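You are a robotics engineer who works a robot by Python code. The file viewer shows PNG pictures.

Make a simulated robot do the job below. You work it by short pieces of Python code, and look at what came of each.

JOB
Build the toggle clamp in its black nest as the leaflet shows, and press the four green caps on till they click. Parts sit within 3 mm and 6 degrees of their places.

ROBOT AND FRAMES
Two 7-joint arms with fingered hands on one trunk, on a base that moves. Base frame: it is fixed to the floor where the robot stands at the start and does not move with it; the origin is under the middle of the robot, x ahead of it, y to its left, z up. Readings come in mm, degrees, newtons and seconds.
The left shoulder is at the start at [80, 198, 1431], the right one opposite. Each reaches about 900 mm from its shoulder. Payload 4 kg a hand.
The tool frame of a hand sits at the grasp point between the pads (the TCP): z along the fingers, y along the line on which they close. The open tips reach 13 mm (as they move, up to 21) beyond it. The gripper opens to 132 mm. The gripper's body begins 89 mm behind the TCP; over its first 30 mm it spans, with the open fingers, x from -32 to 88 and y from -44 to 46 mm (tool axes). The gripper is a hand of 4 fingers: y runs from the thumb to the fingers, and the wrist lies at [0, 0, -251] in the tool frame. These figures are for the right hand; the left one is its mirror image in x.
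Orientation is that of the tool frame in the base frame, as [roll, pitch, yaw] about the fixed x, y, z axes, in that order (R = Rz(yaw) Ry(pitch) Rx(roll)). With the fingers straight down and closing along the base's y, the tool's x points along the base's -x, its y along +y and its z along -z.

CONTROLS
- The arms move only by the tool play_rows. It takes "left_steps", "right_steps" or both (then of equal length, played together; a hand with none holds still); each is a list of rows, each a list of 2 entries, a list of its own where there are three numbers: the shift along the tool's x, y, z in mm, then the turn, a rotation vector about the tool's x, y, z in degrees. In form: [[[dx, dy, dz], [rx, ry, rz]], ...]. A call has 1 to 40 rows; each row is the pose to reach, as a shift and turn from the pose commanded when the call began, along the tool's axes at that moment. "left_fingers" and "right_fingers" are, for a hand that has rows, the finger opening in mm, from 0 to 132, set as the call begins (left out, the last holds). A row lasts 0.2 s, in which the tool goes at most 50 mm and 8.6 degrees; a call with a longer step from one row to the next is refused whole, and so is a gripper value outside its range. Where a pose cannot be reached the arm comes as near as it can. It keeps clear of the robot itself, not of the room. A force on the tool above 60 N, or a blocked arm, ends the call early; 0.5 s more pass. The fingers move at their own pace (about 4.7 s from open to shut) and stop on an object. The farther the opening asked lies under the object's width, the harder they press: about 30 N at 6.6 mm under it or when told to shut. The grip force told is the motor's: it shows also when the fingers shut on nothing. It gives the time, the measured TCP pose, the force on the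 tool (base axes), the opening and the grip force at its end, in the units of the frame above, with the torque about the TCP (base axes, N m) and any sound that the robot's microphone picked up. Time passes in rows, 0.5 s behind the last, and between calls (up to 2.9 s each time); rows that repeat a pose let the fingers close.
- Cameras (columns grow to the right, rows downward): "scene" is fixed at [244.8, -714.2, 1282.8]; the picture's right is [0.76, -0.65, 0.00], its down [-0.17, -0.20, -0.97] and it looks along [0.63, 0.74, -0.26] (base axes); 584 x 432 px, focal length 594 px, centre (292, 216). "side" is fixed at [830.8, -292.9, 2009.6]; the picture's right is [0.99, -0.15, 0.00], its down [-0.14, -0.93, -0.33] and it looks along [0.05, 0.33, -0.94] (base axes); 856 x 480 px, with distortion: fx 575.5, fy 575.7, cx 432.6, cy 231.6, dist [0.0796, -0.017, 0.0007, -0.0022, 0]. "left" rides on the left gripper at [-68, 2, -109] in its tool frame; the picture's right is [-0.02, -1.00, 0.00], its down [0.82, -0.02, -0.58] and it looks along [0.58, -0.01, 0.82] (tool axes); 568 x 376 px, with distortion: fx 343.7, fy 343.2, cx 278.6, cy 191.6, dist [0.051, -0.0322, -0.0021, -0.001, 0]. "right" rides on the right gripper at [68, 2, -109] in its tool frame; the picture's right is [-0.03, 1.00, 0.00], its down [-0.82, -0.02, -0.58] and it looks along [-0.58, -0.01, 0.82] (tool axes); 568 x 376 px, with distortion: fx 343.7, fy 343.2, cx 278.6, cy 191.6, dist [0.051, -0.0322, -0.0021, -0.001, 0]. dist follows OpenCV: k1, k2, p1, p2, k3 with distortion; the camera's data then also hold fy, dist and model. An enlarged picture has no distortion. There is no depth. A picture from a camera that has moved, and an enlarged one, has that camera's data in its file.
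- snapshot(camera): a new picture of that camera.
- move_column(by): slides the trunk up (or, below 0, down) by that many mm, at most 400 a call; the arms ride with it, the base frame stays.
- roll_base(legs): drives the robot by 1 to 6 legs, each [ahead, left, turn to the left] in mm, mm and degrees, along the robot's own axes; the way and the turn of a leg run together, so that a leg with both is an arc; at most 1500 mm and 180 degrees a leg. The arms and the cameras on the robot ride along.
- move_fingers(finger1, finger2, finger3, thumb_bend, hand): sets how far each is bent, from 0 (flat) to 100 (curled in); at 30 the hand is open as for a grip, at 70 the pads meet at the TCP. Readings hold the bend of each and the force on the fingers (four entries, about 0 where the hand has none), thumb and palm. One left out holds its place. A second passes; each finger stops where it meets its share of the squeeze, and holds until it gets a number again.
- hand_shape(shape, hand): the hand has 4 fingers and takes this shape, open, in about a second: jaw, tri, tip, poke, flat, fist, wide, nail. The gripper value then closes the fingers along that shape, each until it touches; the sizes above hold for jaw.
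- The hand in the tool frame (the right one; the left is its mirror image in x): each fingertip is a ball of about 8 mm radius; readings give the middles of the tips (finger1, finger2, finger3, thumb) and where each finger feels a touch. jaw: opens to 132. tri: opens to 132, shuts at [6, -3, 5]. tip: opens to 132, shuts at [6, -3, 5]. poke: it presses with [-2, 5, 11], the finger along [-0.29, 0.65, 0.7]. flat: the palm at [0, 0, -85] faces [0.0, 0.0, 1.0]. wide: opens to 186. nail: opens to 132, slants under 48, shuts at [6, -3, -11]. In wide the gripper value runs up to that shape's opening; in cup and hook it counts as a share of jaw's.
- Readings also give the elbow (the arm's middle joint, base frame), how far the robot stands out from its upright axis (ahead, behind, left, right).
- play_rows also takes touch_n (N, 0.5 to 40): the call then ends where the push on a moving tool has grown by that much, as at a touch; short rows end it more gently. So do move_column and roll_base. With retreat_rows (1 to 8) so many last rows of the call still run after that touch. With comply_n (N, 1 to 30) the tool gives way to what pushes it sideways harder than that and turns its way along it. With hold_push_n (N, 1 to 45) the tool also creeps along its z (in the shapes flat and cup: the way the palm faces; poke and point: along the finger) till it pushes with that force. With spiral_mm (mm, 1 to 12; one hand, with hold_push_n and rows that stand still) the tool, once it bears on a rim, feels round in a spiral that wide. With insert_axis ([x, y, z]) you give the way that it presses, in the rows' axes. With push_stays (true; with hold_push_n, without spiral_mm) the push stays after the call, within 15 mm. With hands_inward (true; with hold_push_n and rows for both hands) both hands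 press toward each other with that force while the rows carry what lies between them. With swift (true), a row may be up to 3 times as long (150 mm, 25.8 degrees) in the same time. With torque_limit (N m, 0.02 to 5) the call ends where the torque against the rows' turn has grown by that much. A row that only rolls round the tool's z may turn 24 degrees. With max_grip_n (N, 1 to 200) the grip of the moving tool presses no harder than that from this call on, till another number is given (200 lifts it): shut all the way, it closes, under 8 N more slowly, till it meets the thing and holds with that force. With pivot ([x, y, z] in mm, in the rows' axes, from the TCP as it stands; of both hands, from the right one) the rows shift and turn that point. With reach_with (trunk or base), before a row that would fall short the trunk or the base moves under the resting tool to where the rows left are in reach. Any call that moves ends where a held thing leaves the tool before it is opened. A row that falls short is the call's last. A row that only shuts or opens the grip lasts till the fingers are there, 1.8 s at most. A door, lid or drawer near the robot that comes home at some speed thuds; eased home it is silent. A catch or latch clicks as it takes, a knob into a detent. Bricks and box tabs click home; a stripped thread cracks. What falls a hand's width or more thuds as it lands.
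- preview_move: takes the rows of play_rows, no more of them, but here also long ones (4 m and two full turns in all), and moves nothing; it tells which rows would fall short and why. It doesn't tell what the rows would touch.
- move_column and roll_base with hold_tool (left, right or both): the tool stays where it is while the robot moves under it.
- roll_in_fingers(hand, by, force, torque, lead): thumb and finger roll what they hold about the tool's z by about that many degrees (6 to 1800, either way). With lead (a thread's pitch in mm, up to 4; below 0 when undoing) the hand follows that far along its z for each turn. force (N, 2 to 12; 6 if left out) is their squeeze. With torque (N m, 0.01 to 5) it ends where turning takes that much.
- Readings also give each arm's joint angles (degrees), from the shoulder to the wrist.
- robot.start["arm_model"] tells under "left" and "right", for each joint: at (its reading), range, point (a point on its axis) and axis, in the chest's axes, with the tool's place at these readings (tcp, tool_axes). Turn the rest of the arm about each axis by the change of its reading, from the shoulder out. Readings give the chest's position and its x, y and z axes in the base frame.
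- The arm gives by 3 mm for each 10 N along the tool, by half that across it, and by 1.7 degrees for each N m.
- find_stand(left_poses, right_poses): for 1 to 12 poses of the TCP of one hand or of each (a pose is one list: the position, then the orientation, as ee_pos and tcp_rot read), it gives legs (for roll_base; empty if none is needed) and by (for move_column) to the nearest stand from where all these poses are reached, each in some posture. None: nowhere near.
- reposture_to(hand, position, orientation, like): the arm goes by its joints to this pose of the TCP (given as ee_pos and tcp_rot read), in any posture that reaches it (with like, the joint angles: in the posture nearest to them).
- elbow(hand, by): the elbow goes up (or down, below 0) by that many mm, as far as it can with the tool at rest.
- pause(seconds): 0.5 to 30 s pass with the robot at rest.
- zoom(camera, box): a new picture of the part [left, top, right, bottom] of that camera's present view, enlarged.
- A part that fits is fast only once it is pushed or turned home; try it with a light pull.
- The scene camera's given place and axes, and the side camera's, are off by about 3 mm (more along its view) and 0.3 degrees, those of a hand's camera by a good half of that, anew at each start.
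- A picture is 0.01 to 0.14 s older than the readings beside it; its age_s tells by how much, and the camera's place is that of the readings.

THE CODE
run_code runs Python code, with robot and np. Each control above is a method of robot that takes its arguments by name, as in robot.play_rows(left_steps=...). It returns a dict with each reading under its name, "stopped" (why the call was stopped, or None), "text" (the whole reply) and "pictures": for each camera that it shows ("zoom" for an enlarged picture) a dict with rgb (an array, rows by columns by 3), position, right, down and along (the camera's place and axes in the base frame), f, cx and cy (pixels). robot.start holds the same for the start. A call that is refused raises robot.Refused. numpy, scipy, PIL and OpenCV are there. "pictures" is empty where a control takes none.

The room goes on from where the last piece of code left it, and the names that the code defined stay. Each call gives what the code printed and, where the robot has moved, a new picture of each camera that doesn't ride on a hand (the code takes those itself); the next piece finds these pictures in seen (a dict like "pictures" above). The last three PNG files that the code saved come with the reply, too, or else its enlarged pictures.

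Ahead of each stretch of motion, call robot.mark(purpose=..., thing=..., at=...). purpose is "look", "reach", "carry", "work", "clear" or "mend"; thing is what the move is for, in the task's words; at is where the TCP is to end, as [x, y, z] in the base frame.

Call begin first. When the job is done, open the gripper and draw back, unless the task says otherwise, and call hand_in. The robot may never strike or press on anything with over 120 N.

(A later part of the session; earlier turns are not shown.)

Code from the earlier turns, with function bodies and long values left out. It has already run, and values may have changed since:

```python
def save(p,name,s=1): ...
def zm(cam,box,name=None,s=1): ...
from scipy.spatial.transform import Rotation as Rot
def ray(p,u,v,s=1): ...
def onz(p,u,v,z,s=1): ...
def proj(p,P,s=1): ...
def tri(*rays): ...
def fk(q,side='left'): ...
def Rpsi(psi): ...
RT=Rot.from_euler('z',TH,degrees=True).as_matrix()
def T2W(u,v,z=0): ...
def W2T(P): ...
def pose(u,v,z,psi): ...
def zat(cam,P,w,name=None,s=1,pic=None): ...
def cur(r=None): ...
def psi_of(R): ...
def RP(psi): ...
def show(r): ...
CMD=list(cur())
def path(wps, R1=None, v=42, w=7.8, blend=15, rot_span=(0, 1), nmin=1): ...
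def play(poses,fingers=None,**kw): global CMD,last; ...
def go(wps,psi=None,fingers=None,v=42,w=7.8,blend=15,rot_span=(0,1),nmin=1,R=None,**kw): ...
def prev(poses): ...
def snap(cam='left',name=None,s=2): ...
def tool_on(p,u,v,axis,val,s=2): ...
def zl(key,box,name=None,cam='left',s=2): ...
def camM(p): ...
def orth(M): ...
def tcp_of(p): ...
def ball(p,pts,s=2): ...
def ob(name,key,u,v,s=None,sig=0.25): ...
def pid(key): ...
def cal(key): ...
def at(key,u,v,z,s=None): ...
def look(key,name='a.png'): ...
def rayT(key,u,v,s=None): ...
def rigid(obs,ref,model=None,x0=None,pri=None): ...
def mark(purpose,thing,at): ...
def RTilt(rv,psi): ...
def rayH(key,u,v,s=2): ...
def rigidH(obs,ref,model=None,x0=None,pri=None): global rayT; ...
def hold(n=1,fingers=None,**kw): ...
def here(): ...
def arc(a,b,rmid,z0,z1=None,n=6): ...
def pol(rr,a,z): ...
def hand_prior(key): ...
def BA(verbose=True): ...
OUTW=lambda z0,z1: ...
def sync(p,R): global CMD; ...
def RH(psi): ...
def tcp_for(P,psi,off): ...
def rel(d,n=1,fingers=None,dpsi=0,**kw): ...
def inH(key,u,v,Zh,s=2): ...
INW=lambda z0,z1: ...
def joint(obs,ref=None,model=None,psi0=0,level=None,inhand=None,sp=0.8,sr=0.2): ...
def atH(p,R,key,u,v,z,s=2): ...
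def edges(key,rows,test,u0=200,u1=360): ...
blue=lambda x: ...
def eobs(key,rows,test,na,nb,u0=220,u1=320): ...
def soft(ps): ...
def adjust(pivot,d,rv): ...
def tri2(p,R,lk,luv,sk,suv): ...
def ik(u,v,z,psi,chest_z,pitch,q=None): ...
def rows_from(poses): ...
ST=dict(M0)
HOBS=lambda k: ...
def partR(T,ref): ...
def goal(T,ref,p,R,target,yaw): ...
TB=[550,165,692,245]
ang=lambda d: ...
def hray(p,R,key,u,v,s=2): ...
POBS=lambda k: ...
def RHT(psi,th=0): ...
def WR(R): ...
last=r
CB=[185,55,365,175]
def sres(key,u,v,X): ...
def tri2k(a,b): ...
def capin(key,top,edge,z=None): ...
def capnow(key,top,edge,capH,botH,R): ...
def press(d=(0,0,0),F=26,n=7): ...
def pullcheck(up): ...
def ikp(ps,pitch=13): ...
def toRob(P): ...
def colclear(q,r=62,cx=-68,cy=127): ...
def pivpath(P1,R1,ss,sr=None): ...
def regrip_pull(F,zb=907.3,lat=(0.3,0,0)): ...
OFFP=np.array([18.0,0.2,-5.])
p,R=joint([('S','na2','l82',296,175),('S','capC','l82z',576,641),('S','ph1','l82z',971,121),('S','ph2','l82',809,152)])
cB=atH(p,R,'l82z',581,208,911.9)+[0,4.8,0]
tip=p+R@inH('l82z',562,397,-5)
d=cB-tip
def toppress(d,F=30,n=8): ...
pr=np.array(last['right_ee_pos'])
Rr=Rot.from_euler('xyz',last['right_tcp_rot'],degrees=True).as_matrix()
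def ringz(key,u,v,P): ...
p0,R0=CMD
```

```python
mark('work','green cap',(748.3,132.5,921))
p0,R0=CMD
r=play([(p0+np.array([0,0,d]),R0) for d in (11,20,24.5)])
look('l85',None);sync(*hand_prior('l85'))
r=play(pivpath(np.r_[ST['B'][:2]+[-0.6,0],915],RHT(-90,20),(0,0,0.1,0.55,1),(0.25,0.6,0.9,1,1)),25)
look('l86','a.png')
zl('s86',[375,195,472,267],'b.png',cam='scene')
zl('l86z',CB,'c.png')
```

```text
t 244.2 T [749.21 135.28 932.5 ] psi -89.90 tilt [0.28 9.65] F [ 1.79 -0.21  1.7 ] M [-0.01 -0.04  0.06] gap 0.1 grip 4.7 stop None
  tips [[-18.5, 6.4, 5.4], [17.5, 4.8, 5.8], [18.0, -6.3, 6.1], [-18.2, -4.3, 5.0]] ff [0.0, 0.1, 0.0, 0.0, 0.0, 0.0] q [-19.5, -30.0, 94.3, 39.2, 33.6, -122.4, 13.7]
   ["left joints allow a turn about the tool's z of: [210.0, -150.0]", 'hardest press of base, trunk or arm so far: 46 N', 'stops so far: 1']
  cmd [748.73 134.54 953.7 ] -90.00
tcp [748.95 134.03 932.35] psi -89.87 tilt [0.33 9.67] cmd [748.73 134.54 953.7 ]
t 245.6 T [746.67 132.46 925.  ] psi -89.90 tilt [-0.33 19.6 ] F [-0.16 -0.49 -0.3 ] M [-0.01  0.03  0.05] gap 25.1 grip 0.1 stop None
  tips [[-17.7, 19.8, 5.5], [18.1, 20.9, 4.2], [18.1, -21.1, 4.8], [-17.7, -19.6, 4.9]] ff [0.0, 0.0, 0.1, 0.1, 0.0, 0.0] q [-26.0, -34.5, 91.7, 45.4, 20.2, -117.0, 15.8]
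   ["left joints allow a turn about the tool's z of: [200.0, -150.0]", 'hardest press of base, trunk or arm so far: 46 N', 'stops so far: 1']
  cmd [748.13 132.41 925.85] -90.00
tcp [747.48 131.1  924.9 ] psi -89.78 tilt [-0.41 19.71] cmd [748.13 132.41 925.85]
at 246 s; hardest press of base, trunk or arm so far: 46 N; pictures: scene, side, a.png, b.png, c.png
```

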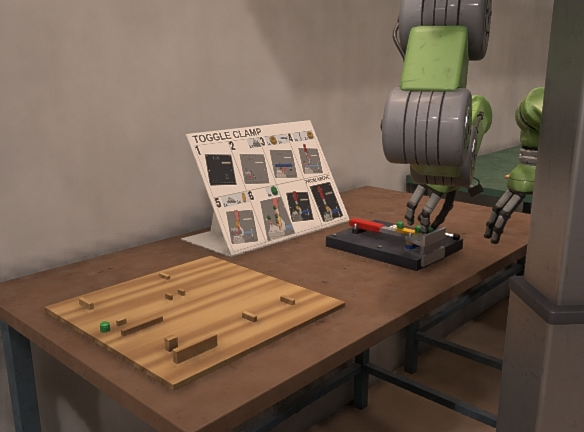

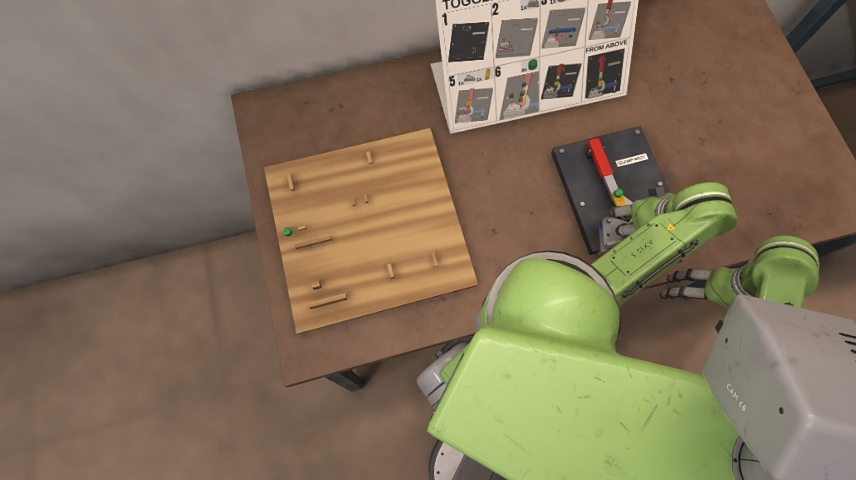

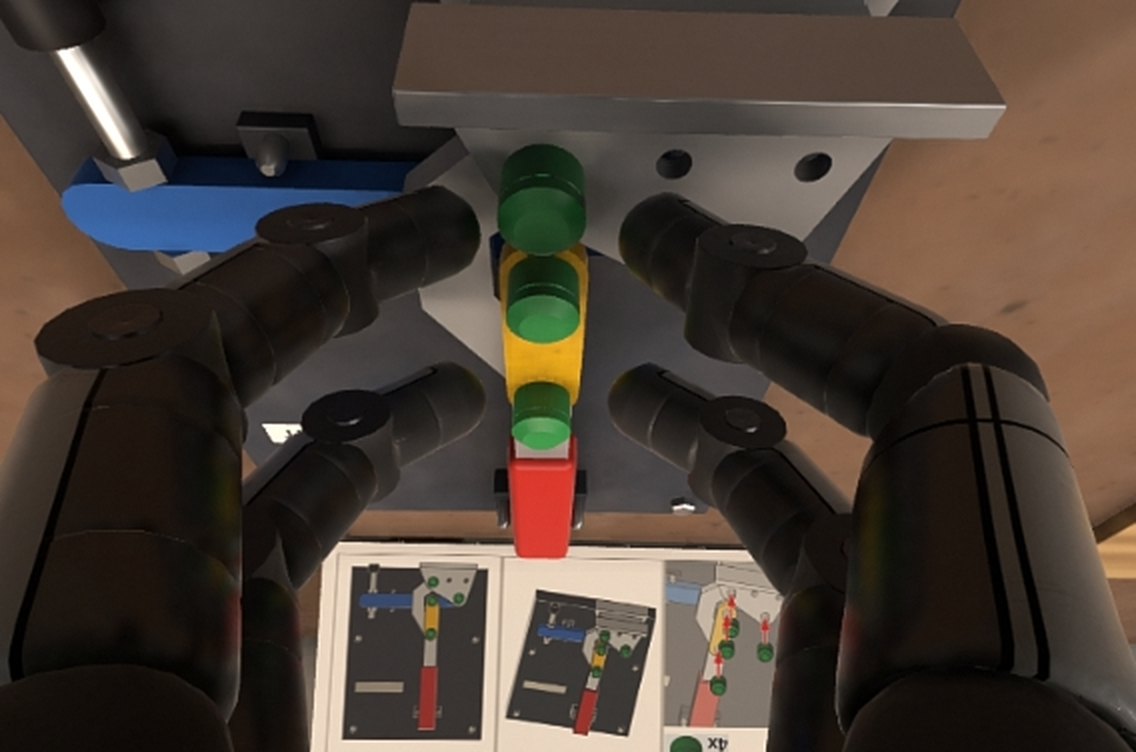

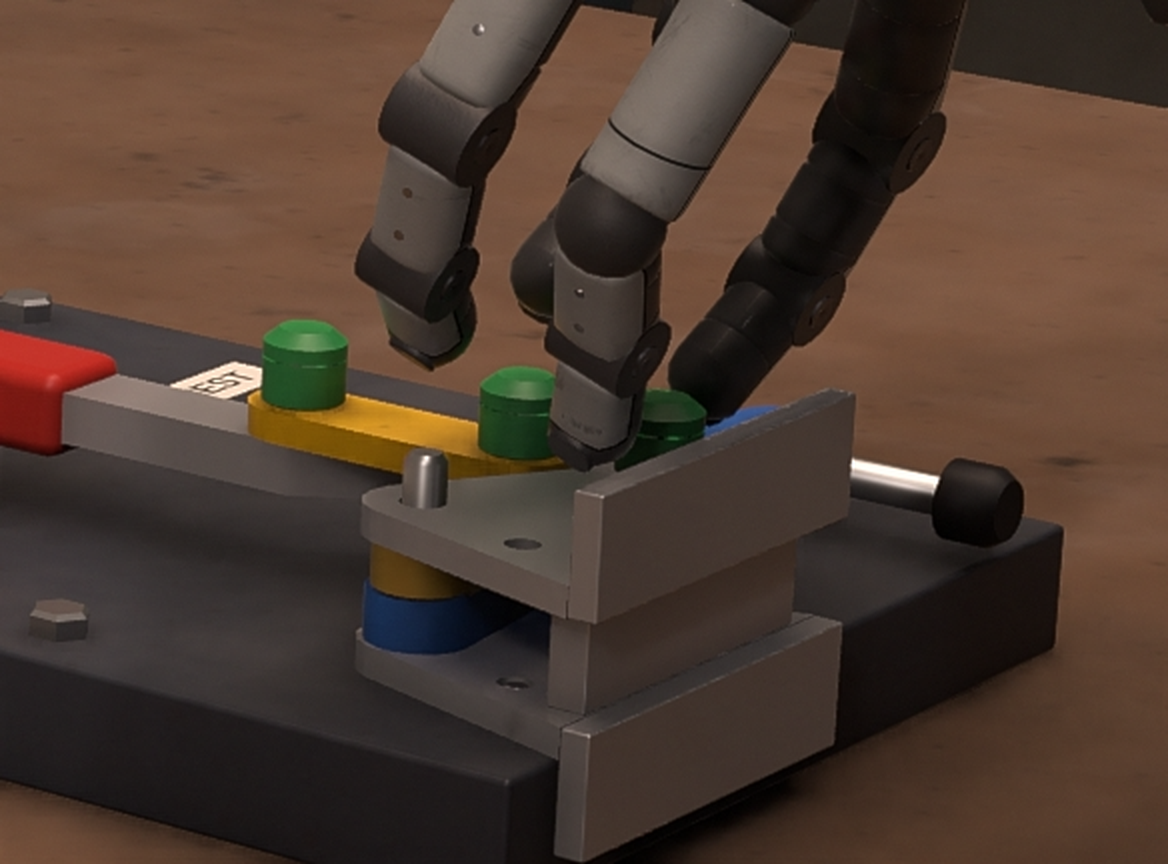

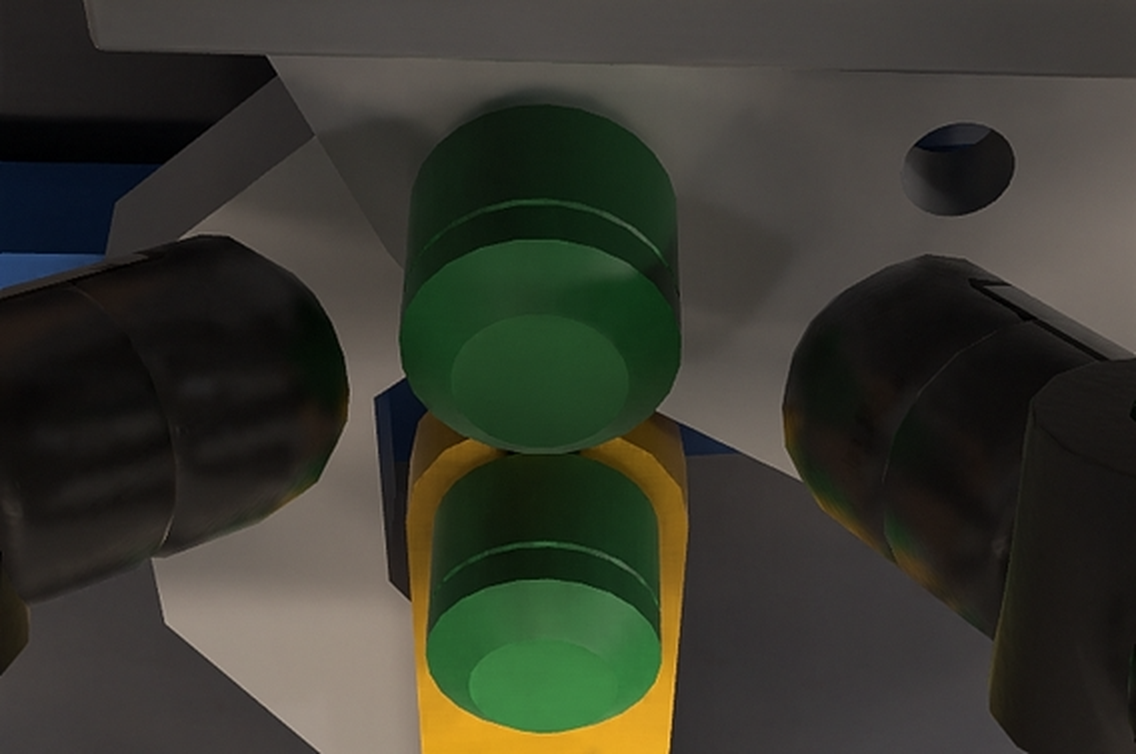

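```python
p,R=joint([('S','na2','l86',272,171),('S','ph1','l86z',958,169),('S','ph2','l86',812,166)])
cB=atH(p,R,'l86z',540,381,911.7);d=np.r_[cB[:2],908.8]-(p+R@np.array([17.9,0.3,-5]));print(cB,d)
assert np.linalg.norm(d[:2])<3 and -7<d[2]<-4
p0,R0=CMD
r=play([(p0+RT@(d*a),R0) for a in (0.6,1)])
r=hold(2,0,max_grip_n=6)
zl('s87',[375,195,472,267],'c.png',cam='scene')
f=max(0,r['left_contact_force'][2])
r=rel([0,0,3.5+0.6*f],3)
look('l88','a.png')
zl('s88',[375,195,472,267],'b.png',cam='scene')
```

```text
hand [747.38 130.79 925.4 ] d [ 0.3  -0.98  0.45 -0.02 -0.01 -0.03] cmd [748.13 132.41 925.85] res/sig [0.5, 0.8, 1.5]
[748.88 116.88 911.7 ] [ 1.19  1.19 -5.76]
t 246.4 T [748.21 134.39 919.5 ] psi -89.90 tilt [-0.33 19.6 ] F [ 0.46 -0.36  1.7 ] M [-0.02  0.06 -0.01] gap 25.0 grip 0.0 stop None
  tips [[-17.7, 19.8, 5.5], [18.1, 20.9, 4.2], [18.1, -21.1, 4.8], [-17.7, -19.6, 4.9]] ff [0.0, 0.0, 0.0, 0.1, 1.3, 0.1] q [-25.8, -33.9, 90.7, 45.1, 19.7, -115.9, 15.3]
   ['left_touch: [-, -, -, [-22.8, -21.9, 13.8]]', "left joints allow a turn about the tool's z of: [190.0, -150.0]", 'hardest press of base, trunk or arm so far: 46 N', 'stops so far: 1']
  cmd [749.33 133.6  920.09] -90.00
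t 248.2 T [748.01 134.42 919.5 ] psi -90.10 tilt [-0.37 19.5 ] F [-0.55  0.47  1.5 ] M [-0.01  0.06  0.03] gap 6.0 grip 6.0 stop None
  tips [[-18.6, 13.5, 4.7], [17.6, 7.0, 4.5], [18.2, -4.0, 4.6], [-17.9, -12.7, 5.5]] ff [5.3, 0.0, 0.1, 0.1, 8.3, 0.0] q [-25.8, -33.8, 90.7, 44.9, 19.8, -116.0, 15.3]
   ['left_mean force: [-0.87, 0.56, 2.23]', 'left_touch: [[-19.1, 8.2, 4.2], -, -, [-19.8, -9.5, 9.5]]', 'right_mean force: [0.11, 0.13, -0.03]', "left joints allow a turn about the tool's z of: [190.0, -150.0]", 'hardest press of base, trunk or arm so far: 46 N', 'stops so far: 1']
  cmd [749.33 133.6  920.09] -90.00
t 249.3 T [747.93 134.63 921.6 ] psi -90.00 tilt [-0.2  19.69] F [ 1.22  0.97 -3.  ] M [0.08 0.01 0.01] gap 5.2 grip 5.5 stop None
  tips [[-17.9, 14.2, 6.5], [18.5, 8.0, 4.8], [18.2, -4.0, 4.6], [-17.9, -12.7, 5.5]] ff [3.9, 0.0, 0.0, 0.0, 3.0, 0.0] q [-25.9, -34.5, 91.3, 45.4, 19.9, -116.4, 15.5]
   ['left_touch: [[-19.6, 9.0, 4.9], -, -, [-18.4, -5.6, 5.0]]', "left joints allow a turn about the tool's z of: [190.0, -150.0]", 'hardest press of base, trunk or arm so far: 46 N', 'stops so far: 1']
  cmd [749.33 133.6  924.49] -90.00
tcp [747.63 133.81 922.35] psi -89.87 tilt [-0.29 19.69] cmd [749.33 133.6  924.49]
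at 249 s; hardest press of base, trunk or arm so far: 46 N; pictures: scene, side, c.png, a.png, b.png
```

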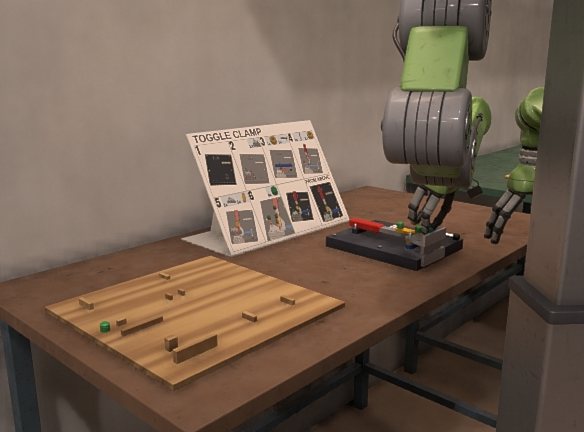

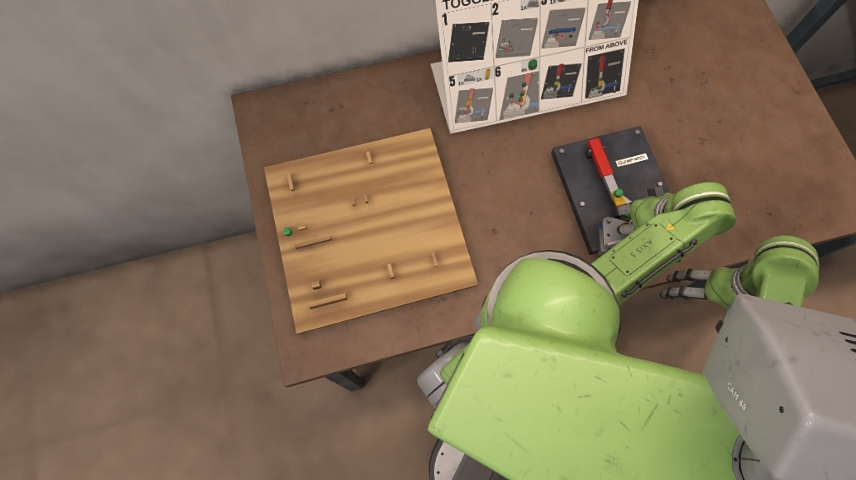

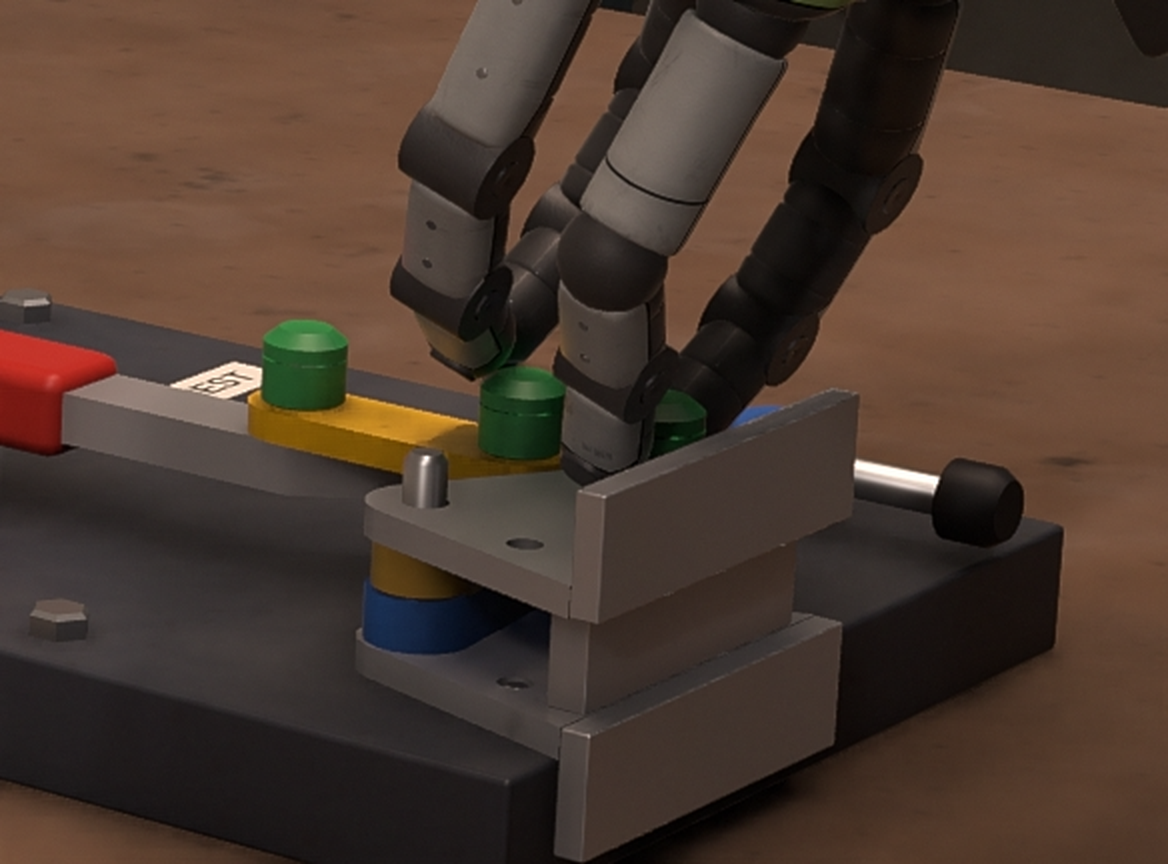

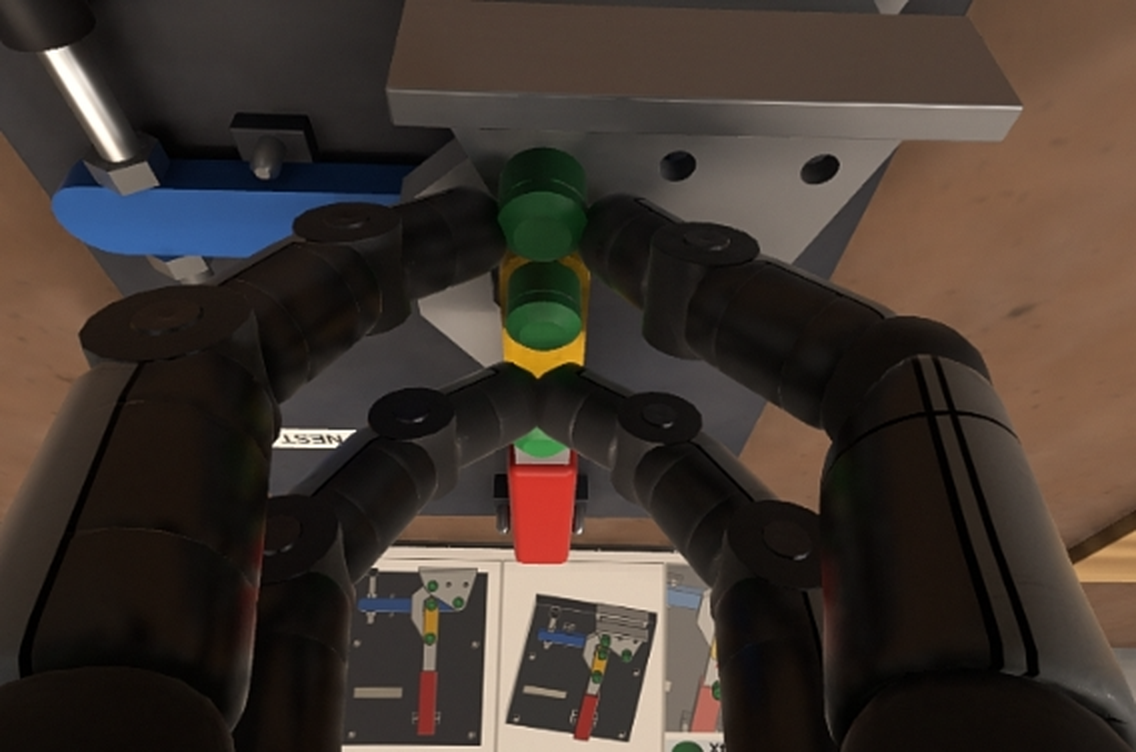

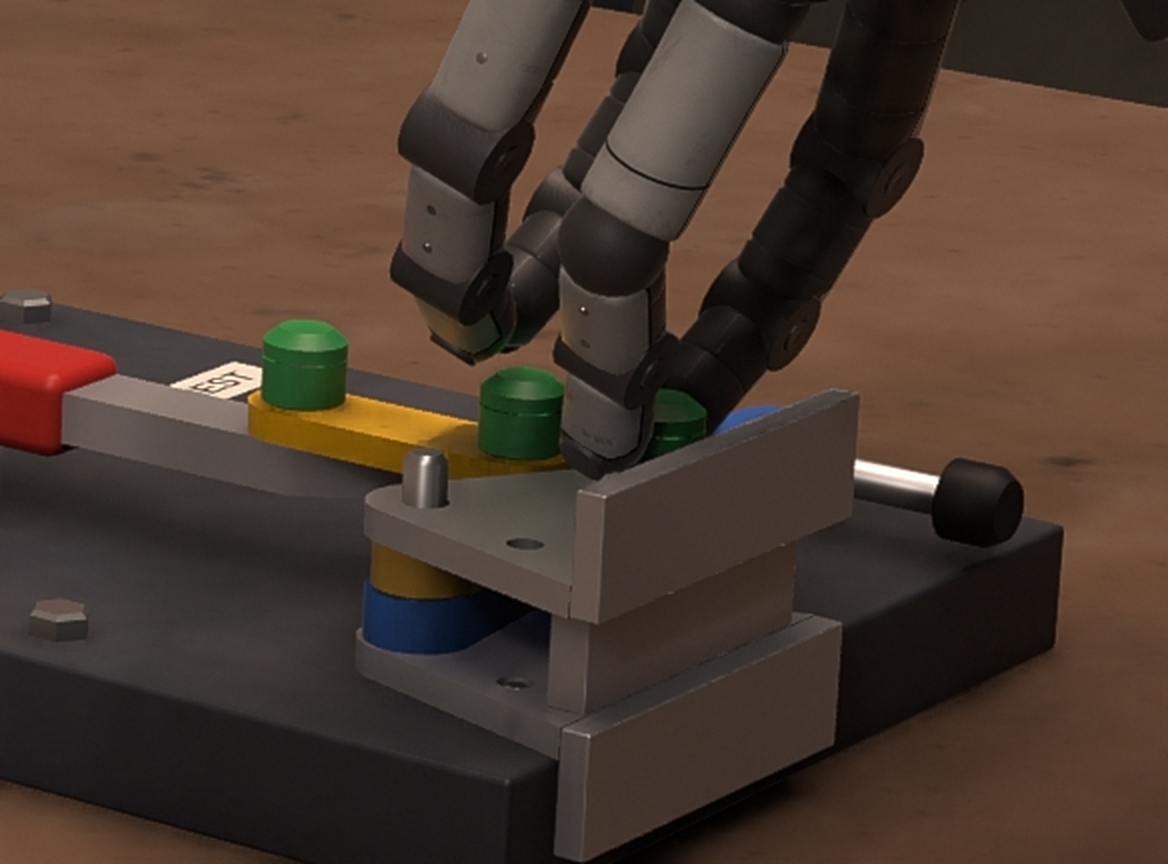

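```python
mark('clear','green cap',(747.8,134,950))
r=rel([0,0,-0.5],2,28,max_grip_n=200)
look('l89',None);sync(*hand_prior('l89'));h=here()
Rc=RHT(-42,0);OFF=np.array([18.2,0.3,-5.]);gc=np.r_[ST['cap1'][:2],860.5]-Rc@OFF
mark('reach','green cap',gc)
ps=soft(path([h+[0,2,28],pol(440,43,954),pol(455,58,948),pol(445,78,940),pol(460,108,922),gc+[0,0,40],gc+[0,0,8]],WR(Rc),v=44,blend=12,rot_span=(0.04,0.75)))
cl=[round(colclear(x)) for x in ikp(ps,11)];print(cl);prev(ps)
if min(cl)>8:
    r=play(ps)
    look('l90','a.png')
    zl('s90',[60,280,157,352],'b.png',cam='scene')
    zl('l90z',CB,'c.png')
```

```text
t 250.8 T [748.64 132.93 922.6 ] psi -90.00 tilt [-0.2  19.69] F [ 0.85  0.4  -0.3 ] M [ 0.01 -0.02  0.01] gap 27.5 grip 0.1 stop None
  tips [[-18.9, 22.0, 4.9], [18.2, 22.0, 4.8], [18.1, -21.8, 4.7], [-17.7, -22.1, 5.4]] ff [0.1, 0.0, 0.0, 0.0, 0.0, 0.0] q [-25.9, -34.2, 91.4, 45.2, 20.1, -116.6, 15.6]
   ["left joints allow a turn about the tool's z of: [190.0, -150.0]", 'hardest press of base, trunk or arm so far: 46 N', 'stops so far: 1']
  cmd [749.33 133.6  923.99] -90.00
tcp [748.05 133.26 923.78] psi -89.97 tilt [-0.35 19.76] cmd [749.33 133.6  923.99]
[76, 66, 52, 36, 19, 23, 25, 25, 31, 33, 29, 30, 39, 52, 67, 79, 87, 99, 111, 123, 129, 131, 131]
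every row is in reach
left fingertips at the last pose, as now bent (base frame): [[603.0, 173.0, 868.0], [574.0, 194.0, 868.0], [548.0, 159.0, 868.0], [577.0, 138.0, 867.0]]
t 256.4 T [ 53.54 321.78 871.3 ] psi -42.20 tilt [0.14 0.01] F [ 0.07  0.6  -0.1 ] M [-0.04  0.02  0.02] gap 27.5 grip 0.0 stop None
  tips [[-18.9, 22.0, 4.9], [18.2, 22.0, 4.8], [18.1, -21.8, 4.7], [-17.7, -22.1, 5.4]] ff [0.1, 0.0, 0.0, 0.0, 0.0, 0.0] q [84.0, 19.8, 50.5, 21.9, 37.0, -112.7, -45.8]
   ["left joints allow a turn about the tool's z of: [130.0, -220.0]", 'hardest press of base, trunk or arm so far: 46 N', 'stops so far: 1']
  cmd [ 51.93 320.03 873.5 ] -42.00
tcp [ 53.28 321.49 870.54] psi -42.04 tilt [ 0.04 -0.17] cmd [ 51.93 320.03 873.5 ]
at 256 s; hardest press of base, trunk or arm so far: 46 N; pictures: scene, side, a.png, b.png, c.png
```

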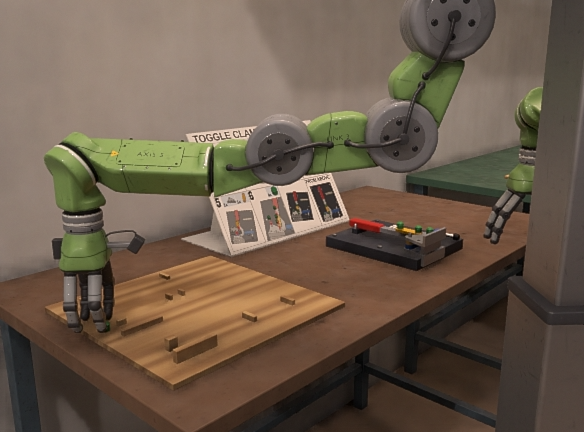

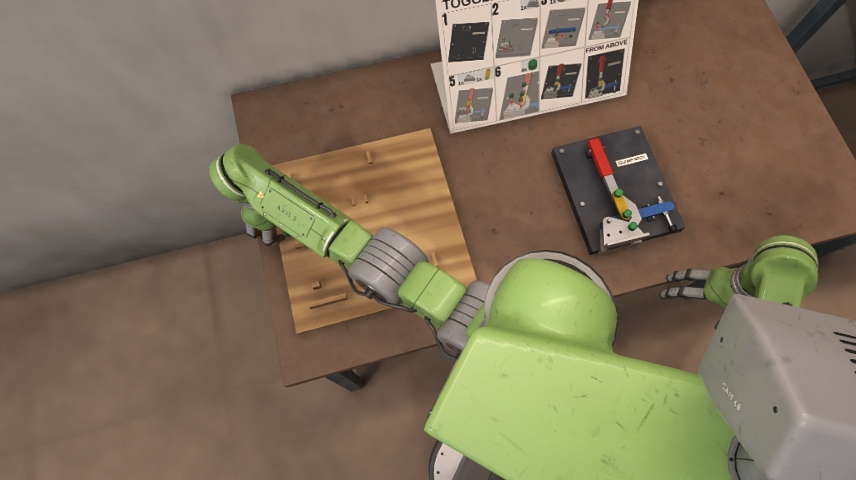

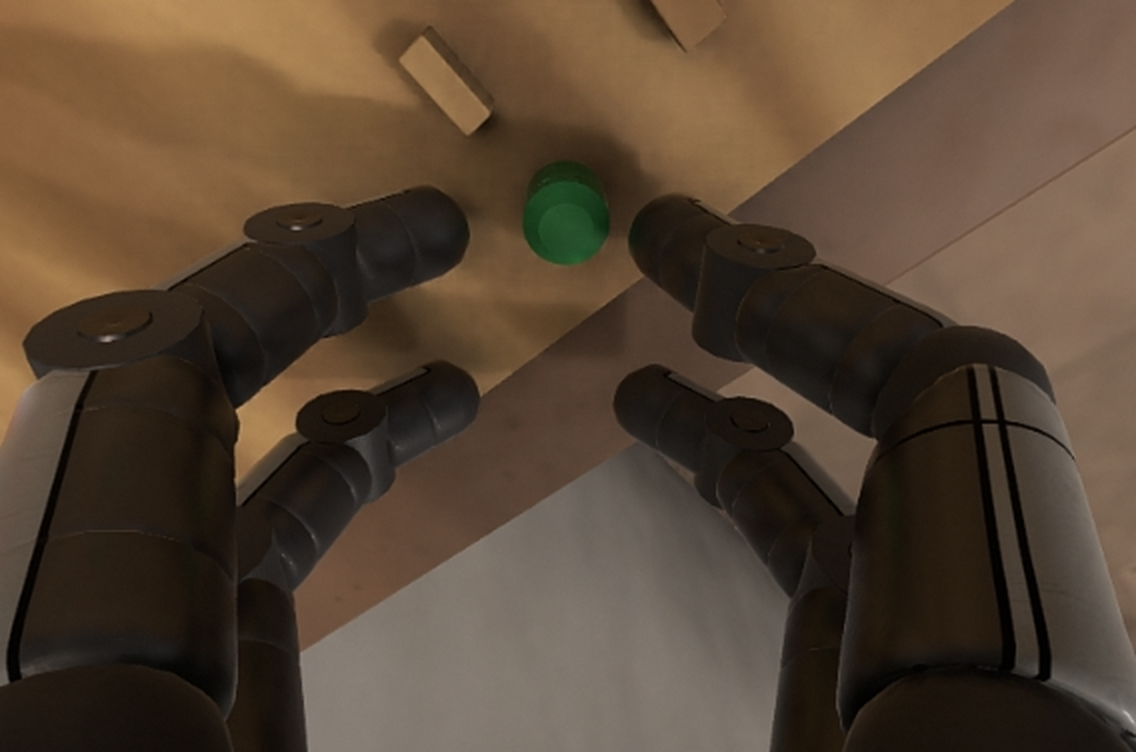

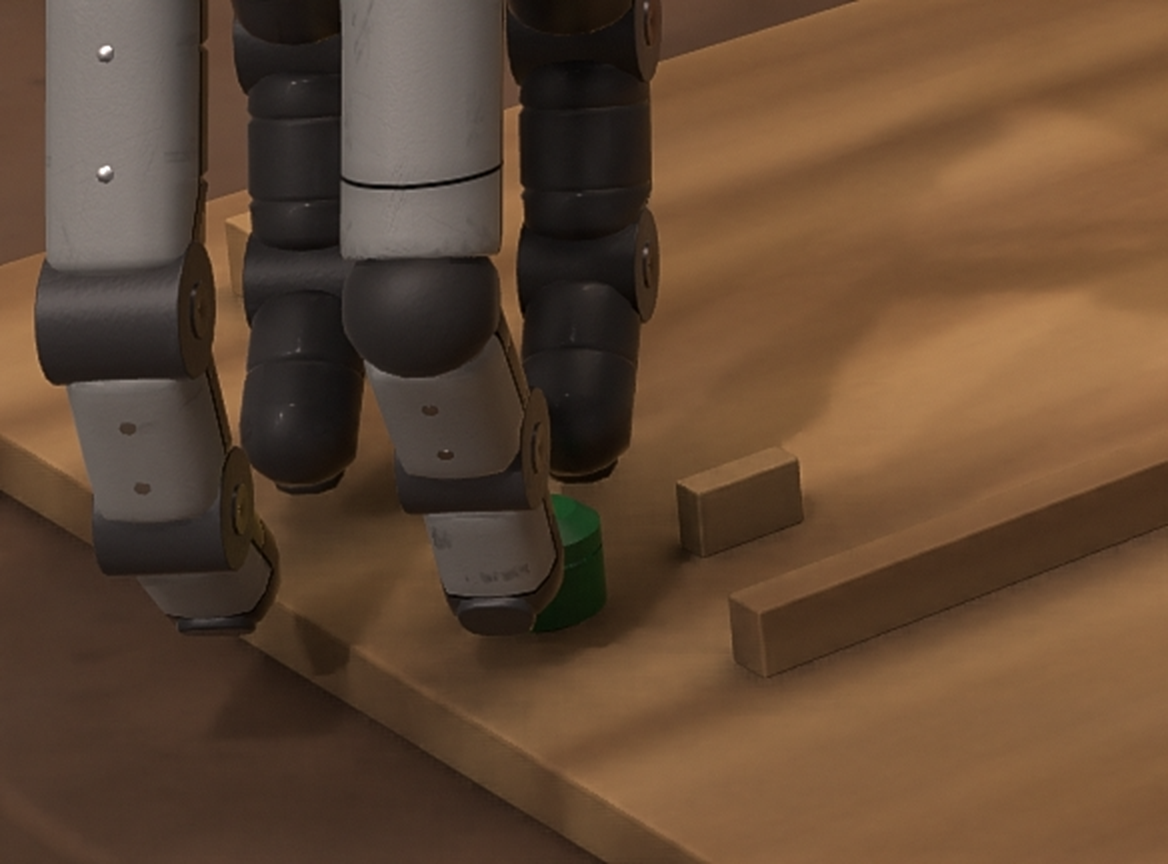

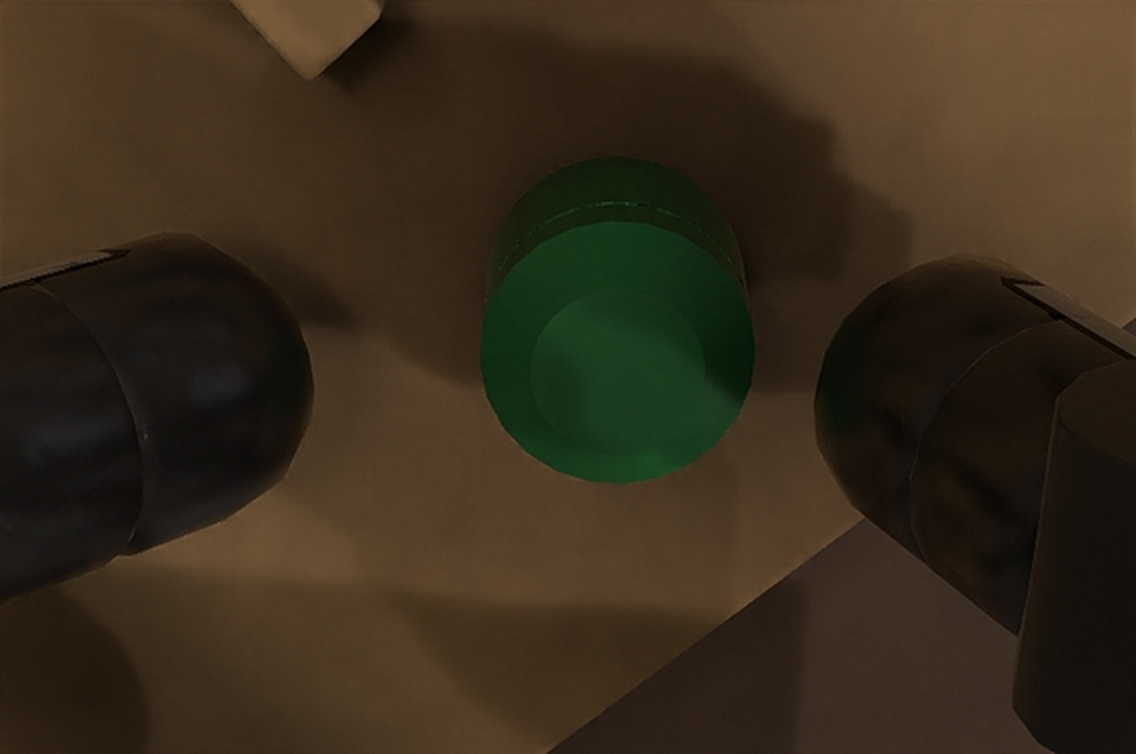

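```python
zl('t90',TB,'b.png',cam='side',s=1.5)
p,R=joint([('S','cap1','l90z',618,372),('S','blk1','l90',399,61)])
cc=atH(p,R,'l90z',618,372,863.15);d=np.r_[cc[:2],860.5]-(p+R@OFF)
print(d,np.linalg.norm(atH(p,R,'l90z',481,350,860.6)-atH(p,R,'l90z',755,354,860.6)))
assert np.linalg.norm(d[:2])<4.5 and -7.5<d[2]<-4
p0,R0=CMD
r=play([(p0+RT@(d*np.array(a)),R0) for a in ((0.6,0.6,0.4),(1,1,0.85),(1,1,1))])
r=hold(3,0,max_grip_n=7)
look('l91','a.png')
zl('l91z',CB,'c.png')
```

```text
hand [ 54.13 322.43 871.64] d [ 0.72  0.8   0.72 -0.01 -0.01 -0.06] cmd [ 51.93 320.03 873.5 ] res/sig [0.6, 1.2]
[-2.13 -2.41 -6.18] 15.826846757275144
t 257.3 T [ 50.71 319.09 866.4 ] psi -42.20 tilt [ 0.07 -0.07] F [ 0.32  0.16 -0.4 ] M [ 0.01 -0.01 -0.03] gap 27.5 grip 0.1 stop None
  tips [[-18.9, 22.0, 4.9], [18.2, 22.0, 4.8], [18.1, -21.8, 4.7], [-17.7, -22.1, 5.4]] ff [0.0, 0.0, 0.1, 0.0, 0.0, 0.1] q [84.4, 19.6, 50.0, 22.1, 36.6, -112.1, -46.5]
   ["left joints allow a turn about the tool's z of: [130.0, -220.0]", 'hardest press of base, trunk or arm so far: 46 N', 'stops so far: 1']
  cmd [ 49.8  317.62 867.32] -42.00
t 259.3 T [ 50.72 319.19 866.5 ] psi -42.20 tilt [ 0.07 -0.07] F [-0.22 -0.18  0.2 ] M [-0.03  0.04 -0.01] gap 8.6 grip 7.1 stop None
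  tips [[-17.3, 15.1, 5.3], [18.0, 6.0, 4.5], [17.6, -5.1, 4.5], [-18.1, -11.9, 4.0]] ff [5.9, 0.0, 0.1, 0.0, 5.8, 0.0] q [84.4, 19.6, 50.0, 22.1, 36.6, -112.1, -46.5]
   ['left_mean force: [-0.09, 0.01, 0.21]', 'left_touch: [[-16.6, 10.3, 4.9], -, -, [-17.3, -6.5, 4.3]]', 'right_mean force: [0.01, 0.02, 0.03]', "left joints allow a turn about the tool's z of: [130.0, -220.0]", 'hardest press of base, trunk or arm so far: 46 N', 'stops so far: 1']
  cmd [ 49.8  317.62 867.32] -42.00
tcp [ 52.07 318.89 867.28] psi -42.03 tilt [ 0.1  -0.18] cmd [ 49.8  317.62 867.32]
at 259 s; hardest press of base, trunk or arm so far: 46 N; pictures: scene, side, b.png, a.png, c.png
```

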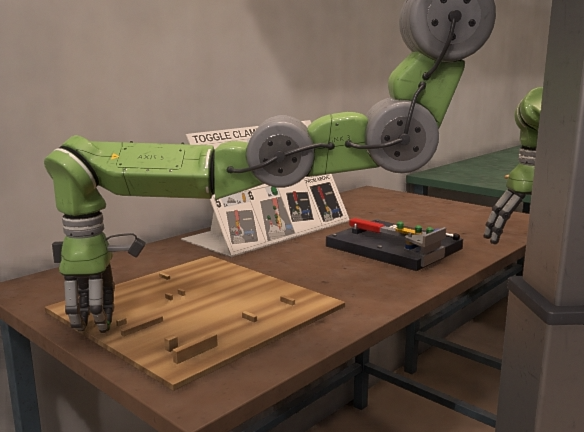

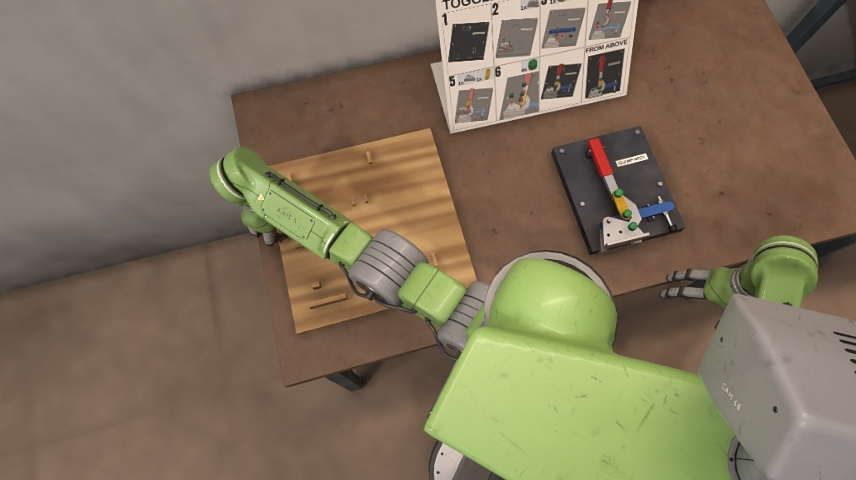

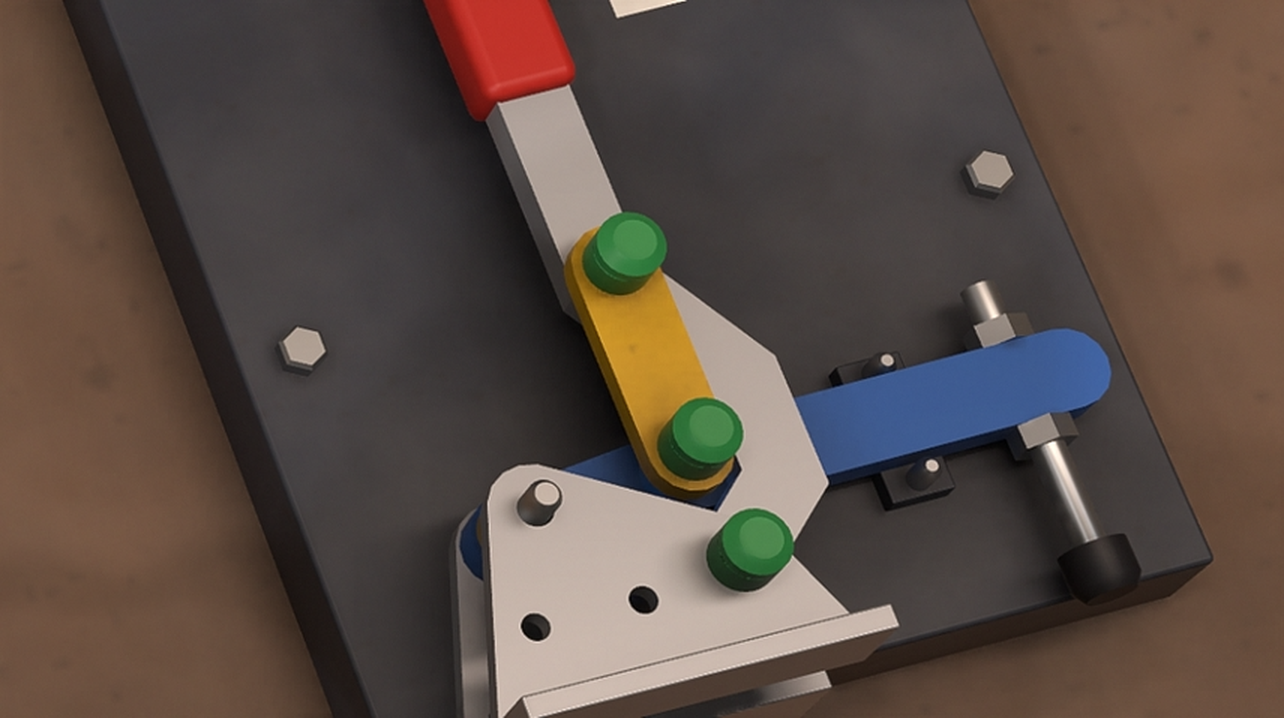

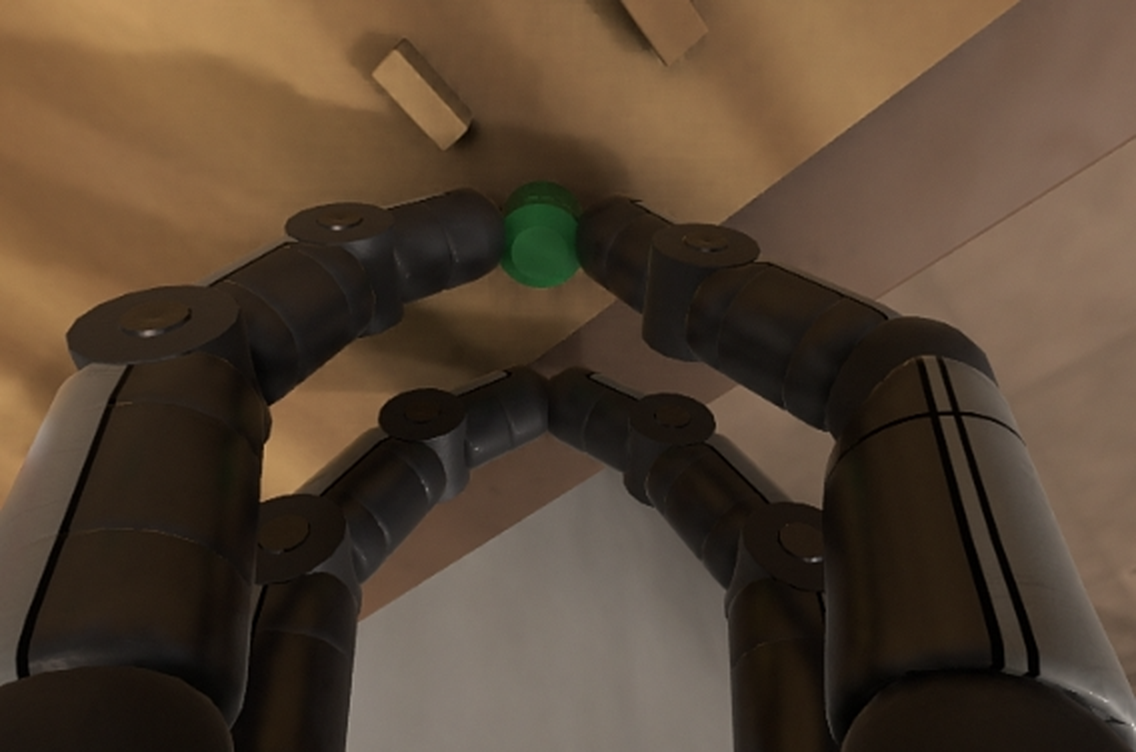

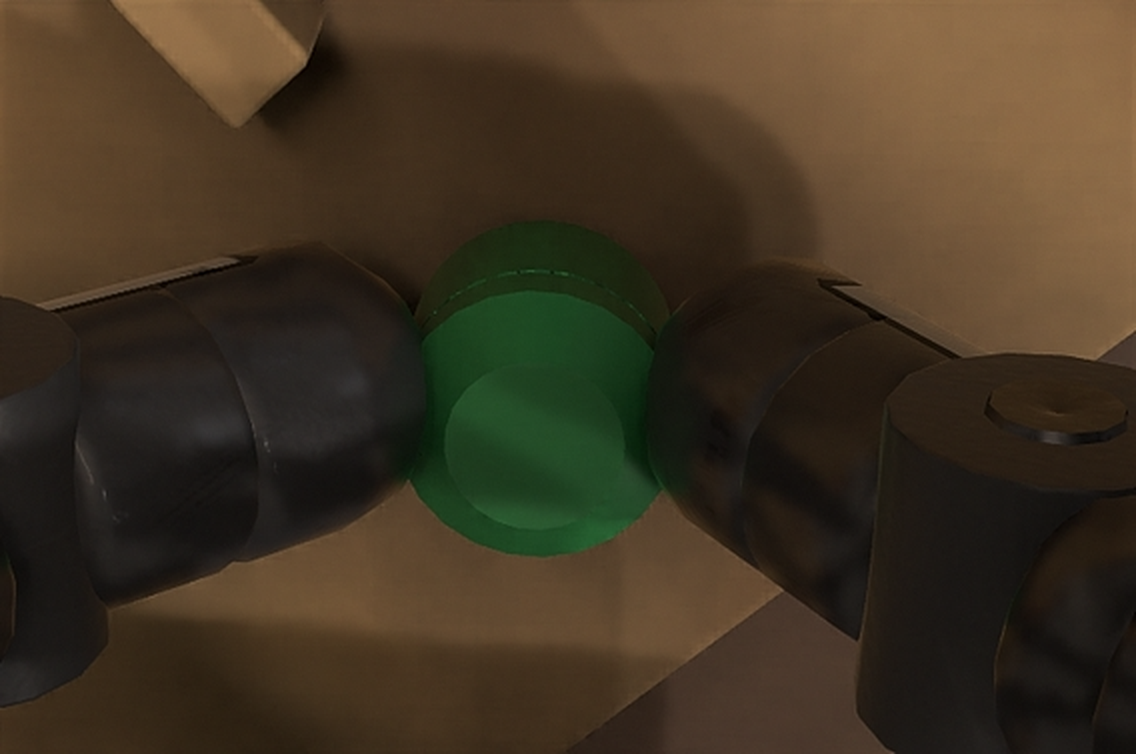

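```python
ST['A']=ST['A']+at('t90',545,494.5,905.3)-at('t72',543.5,494.5,905.3)
ST['capC']=ST['capC']+at('t90',713,425,910.4)-at('t72',712,424,910.4)
for k,a,b in (('ph1',(641,597.5),(643.5,599.5)),('ph2',(533.5,624.5),(536,626.5))): ST[k]=ST[k]+at('t90',*b,895.7)-at('t65',*a,895.7)
p,R,capH,botH=capin('l91',(534.5,446),(544,220),866.6)
sync(p,R);h=here()
Rn=RH(-55);gA=ST['A']-Rn@botH;print(gA)
mark('carry','green cap',gA-[0,0,8.5])
ps=soft(path([h+[0,0,36],pol(465,110,920),pol(420,78,936),pol(420,57,944),pol(405,44,946),gA+[0,1,20],gA+[0,1,5]],WR(Rn),v=40,blend=12,rot_span=(0.1,0.85)))
cl=[round(colclear(x)) for x in ikp(ps,9)];print(cl)
if min(cl)>8:
    r=play(ps,max_grip_n=8)
    look('l92','a.png')
    zl('s92',[375,195,472,267],'b.png',cam='scene')
    zl('l92z',CB,'c.png')
```

```text
top [ 64.33 309.64 863.15] bot [ 64.35 309.38 848.5 ] inhand [15.88  1.7  -3.49] [ 16.04   1.53 -18.14]
[698.37 153.83 923.44]
[123, 112, 102, 91, 83, 74, 64, 51, 41, 35, 36, 40, 41, 36, 35, 36, 32, 21, 26, 36, 38, 38, 38]
t 265.0 T [696.5  153.87 927.1 ] psi -54.80 tilt [0.02 0.14] F [-0.11  0.82 -0.7 ] M [ 0.    0.01 -0.02] gap 8.4 grip 8.4 stop None
  tips [[-17.3, 15.1, 5.3], [18.0, 5.6, 3.3], [17.6, -5.1, 4.5], [-17.5, -10.5, 3.5]] ff [6.6, 0.1, 0.0, 0.0, 6.7, 0.0] q [-7.8, -32.5, 94.6, 41.9, 47.3, -130.8, 44.0]
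   ['left_touch: [[-16.9, 9.2, 4.9], -, -, [-17.0, -6.0, 4.9]]', "left joints allow a turn about the tool's z of: [240.0, -120.0]", 'hardest press of base, trunk or arm so far: 46 N', 'stops so far: 1']
  cmd [698.37 154.83 928.44] -55.00
tcp [697.89 153.34 928.53] psi -54.83 tilt [-0.14  0.13] cmd [698.37 154.83 928.44]
at 265 s; hardest press of base, trunk or arm so far: 46 N; pictures: scene, side, a.png, b.png, c.png
```

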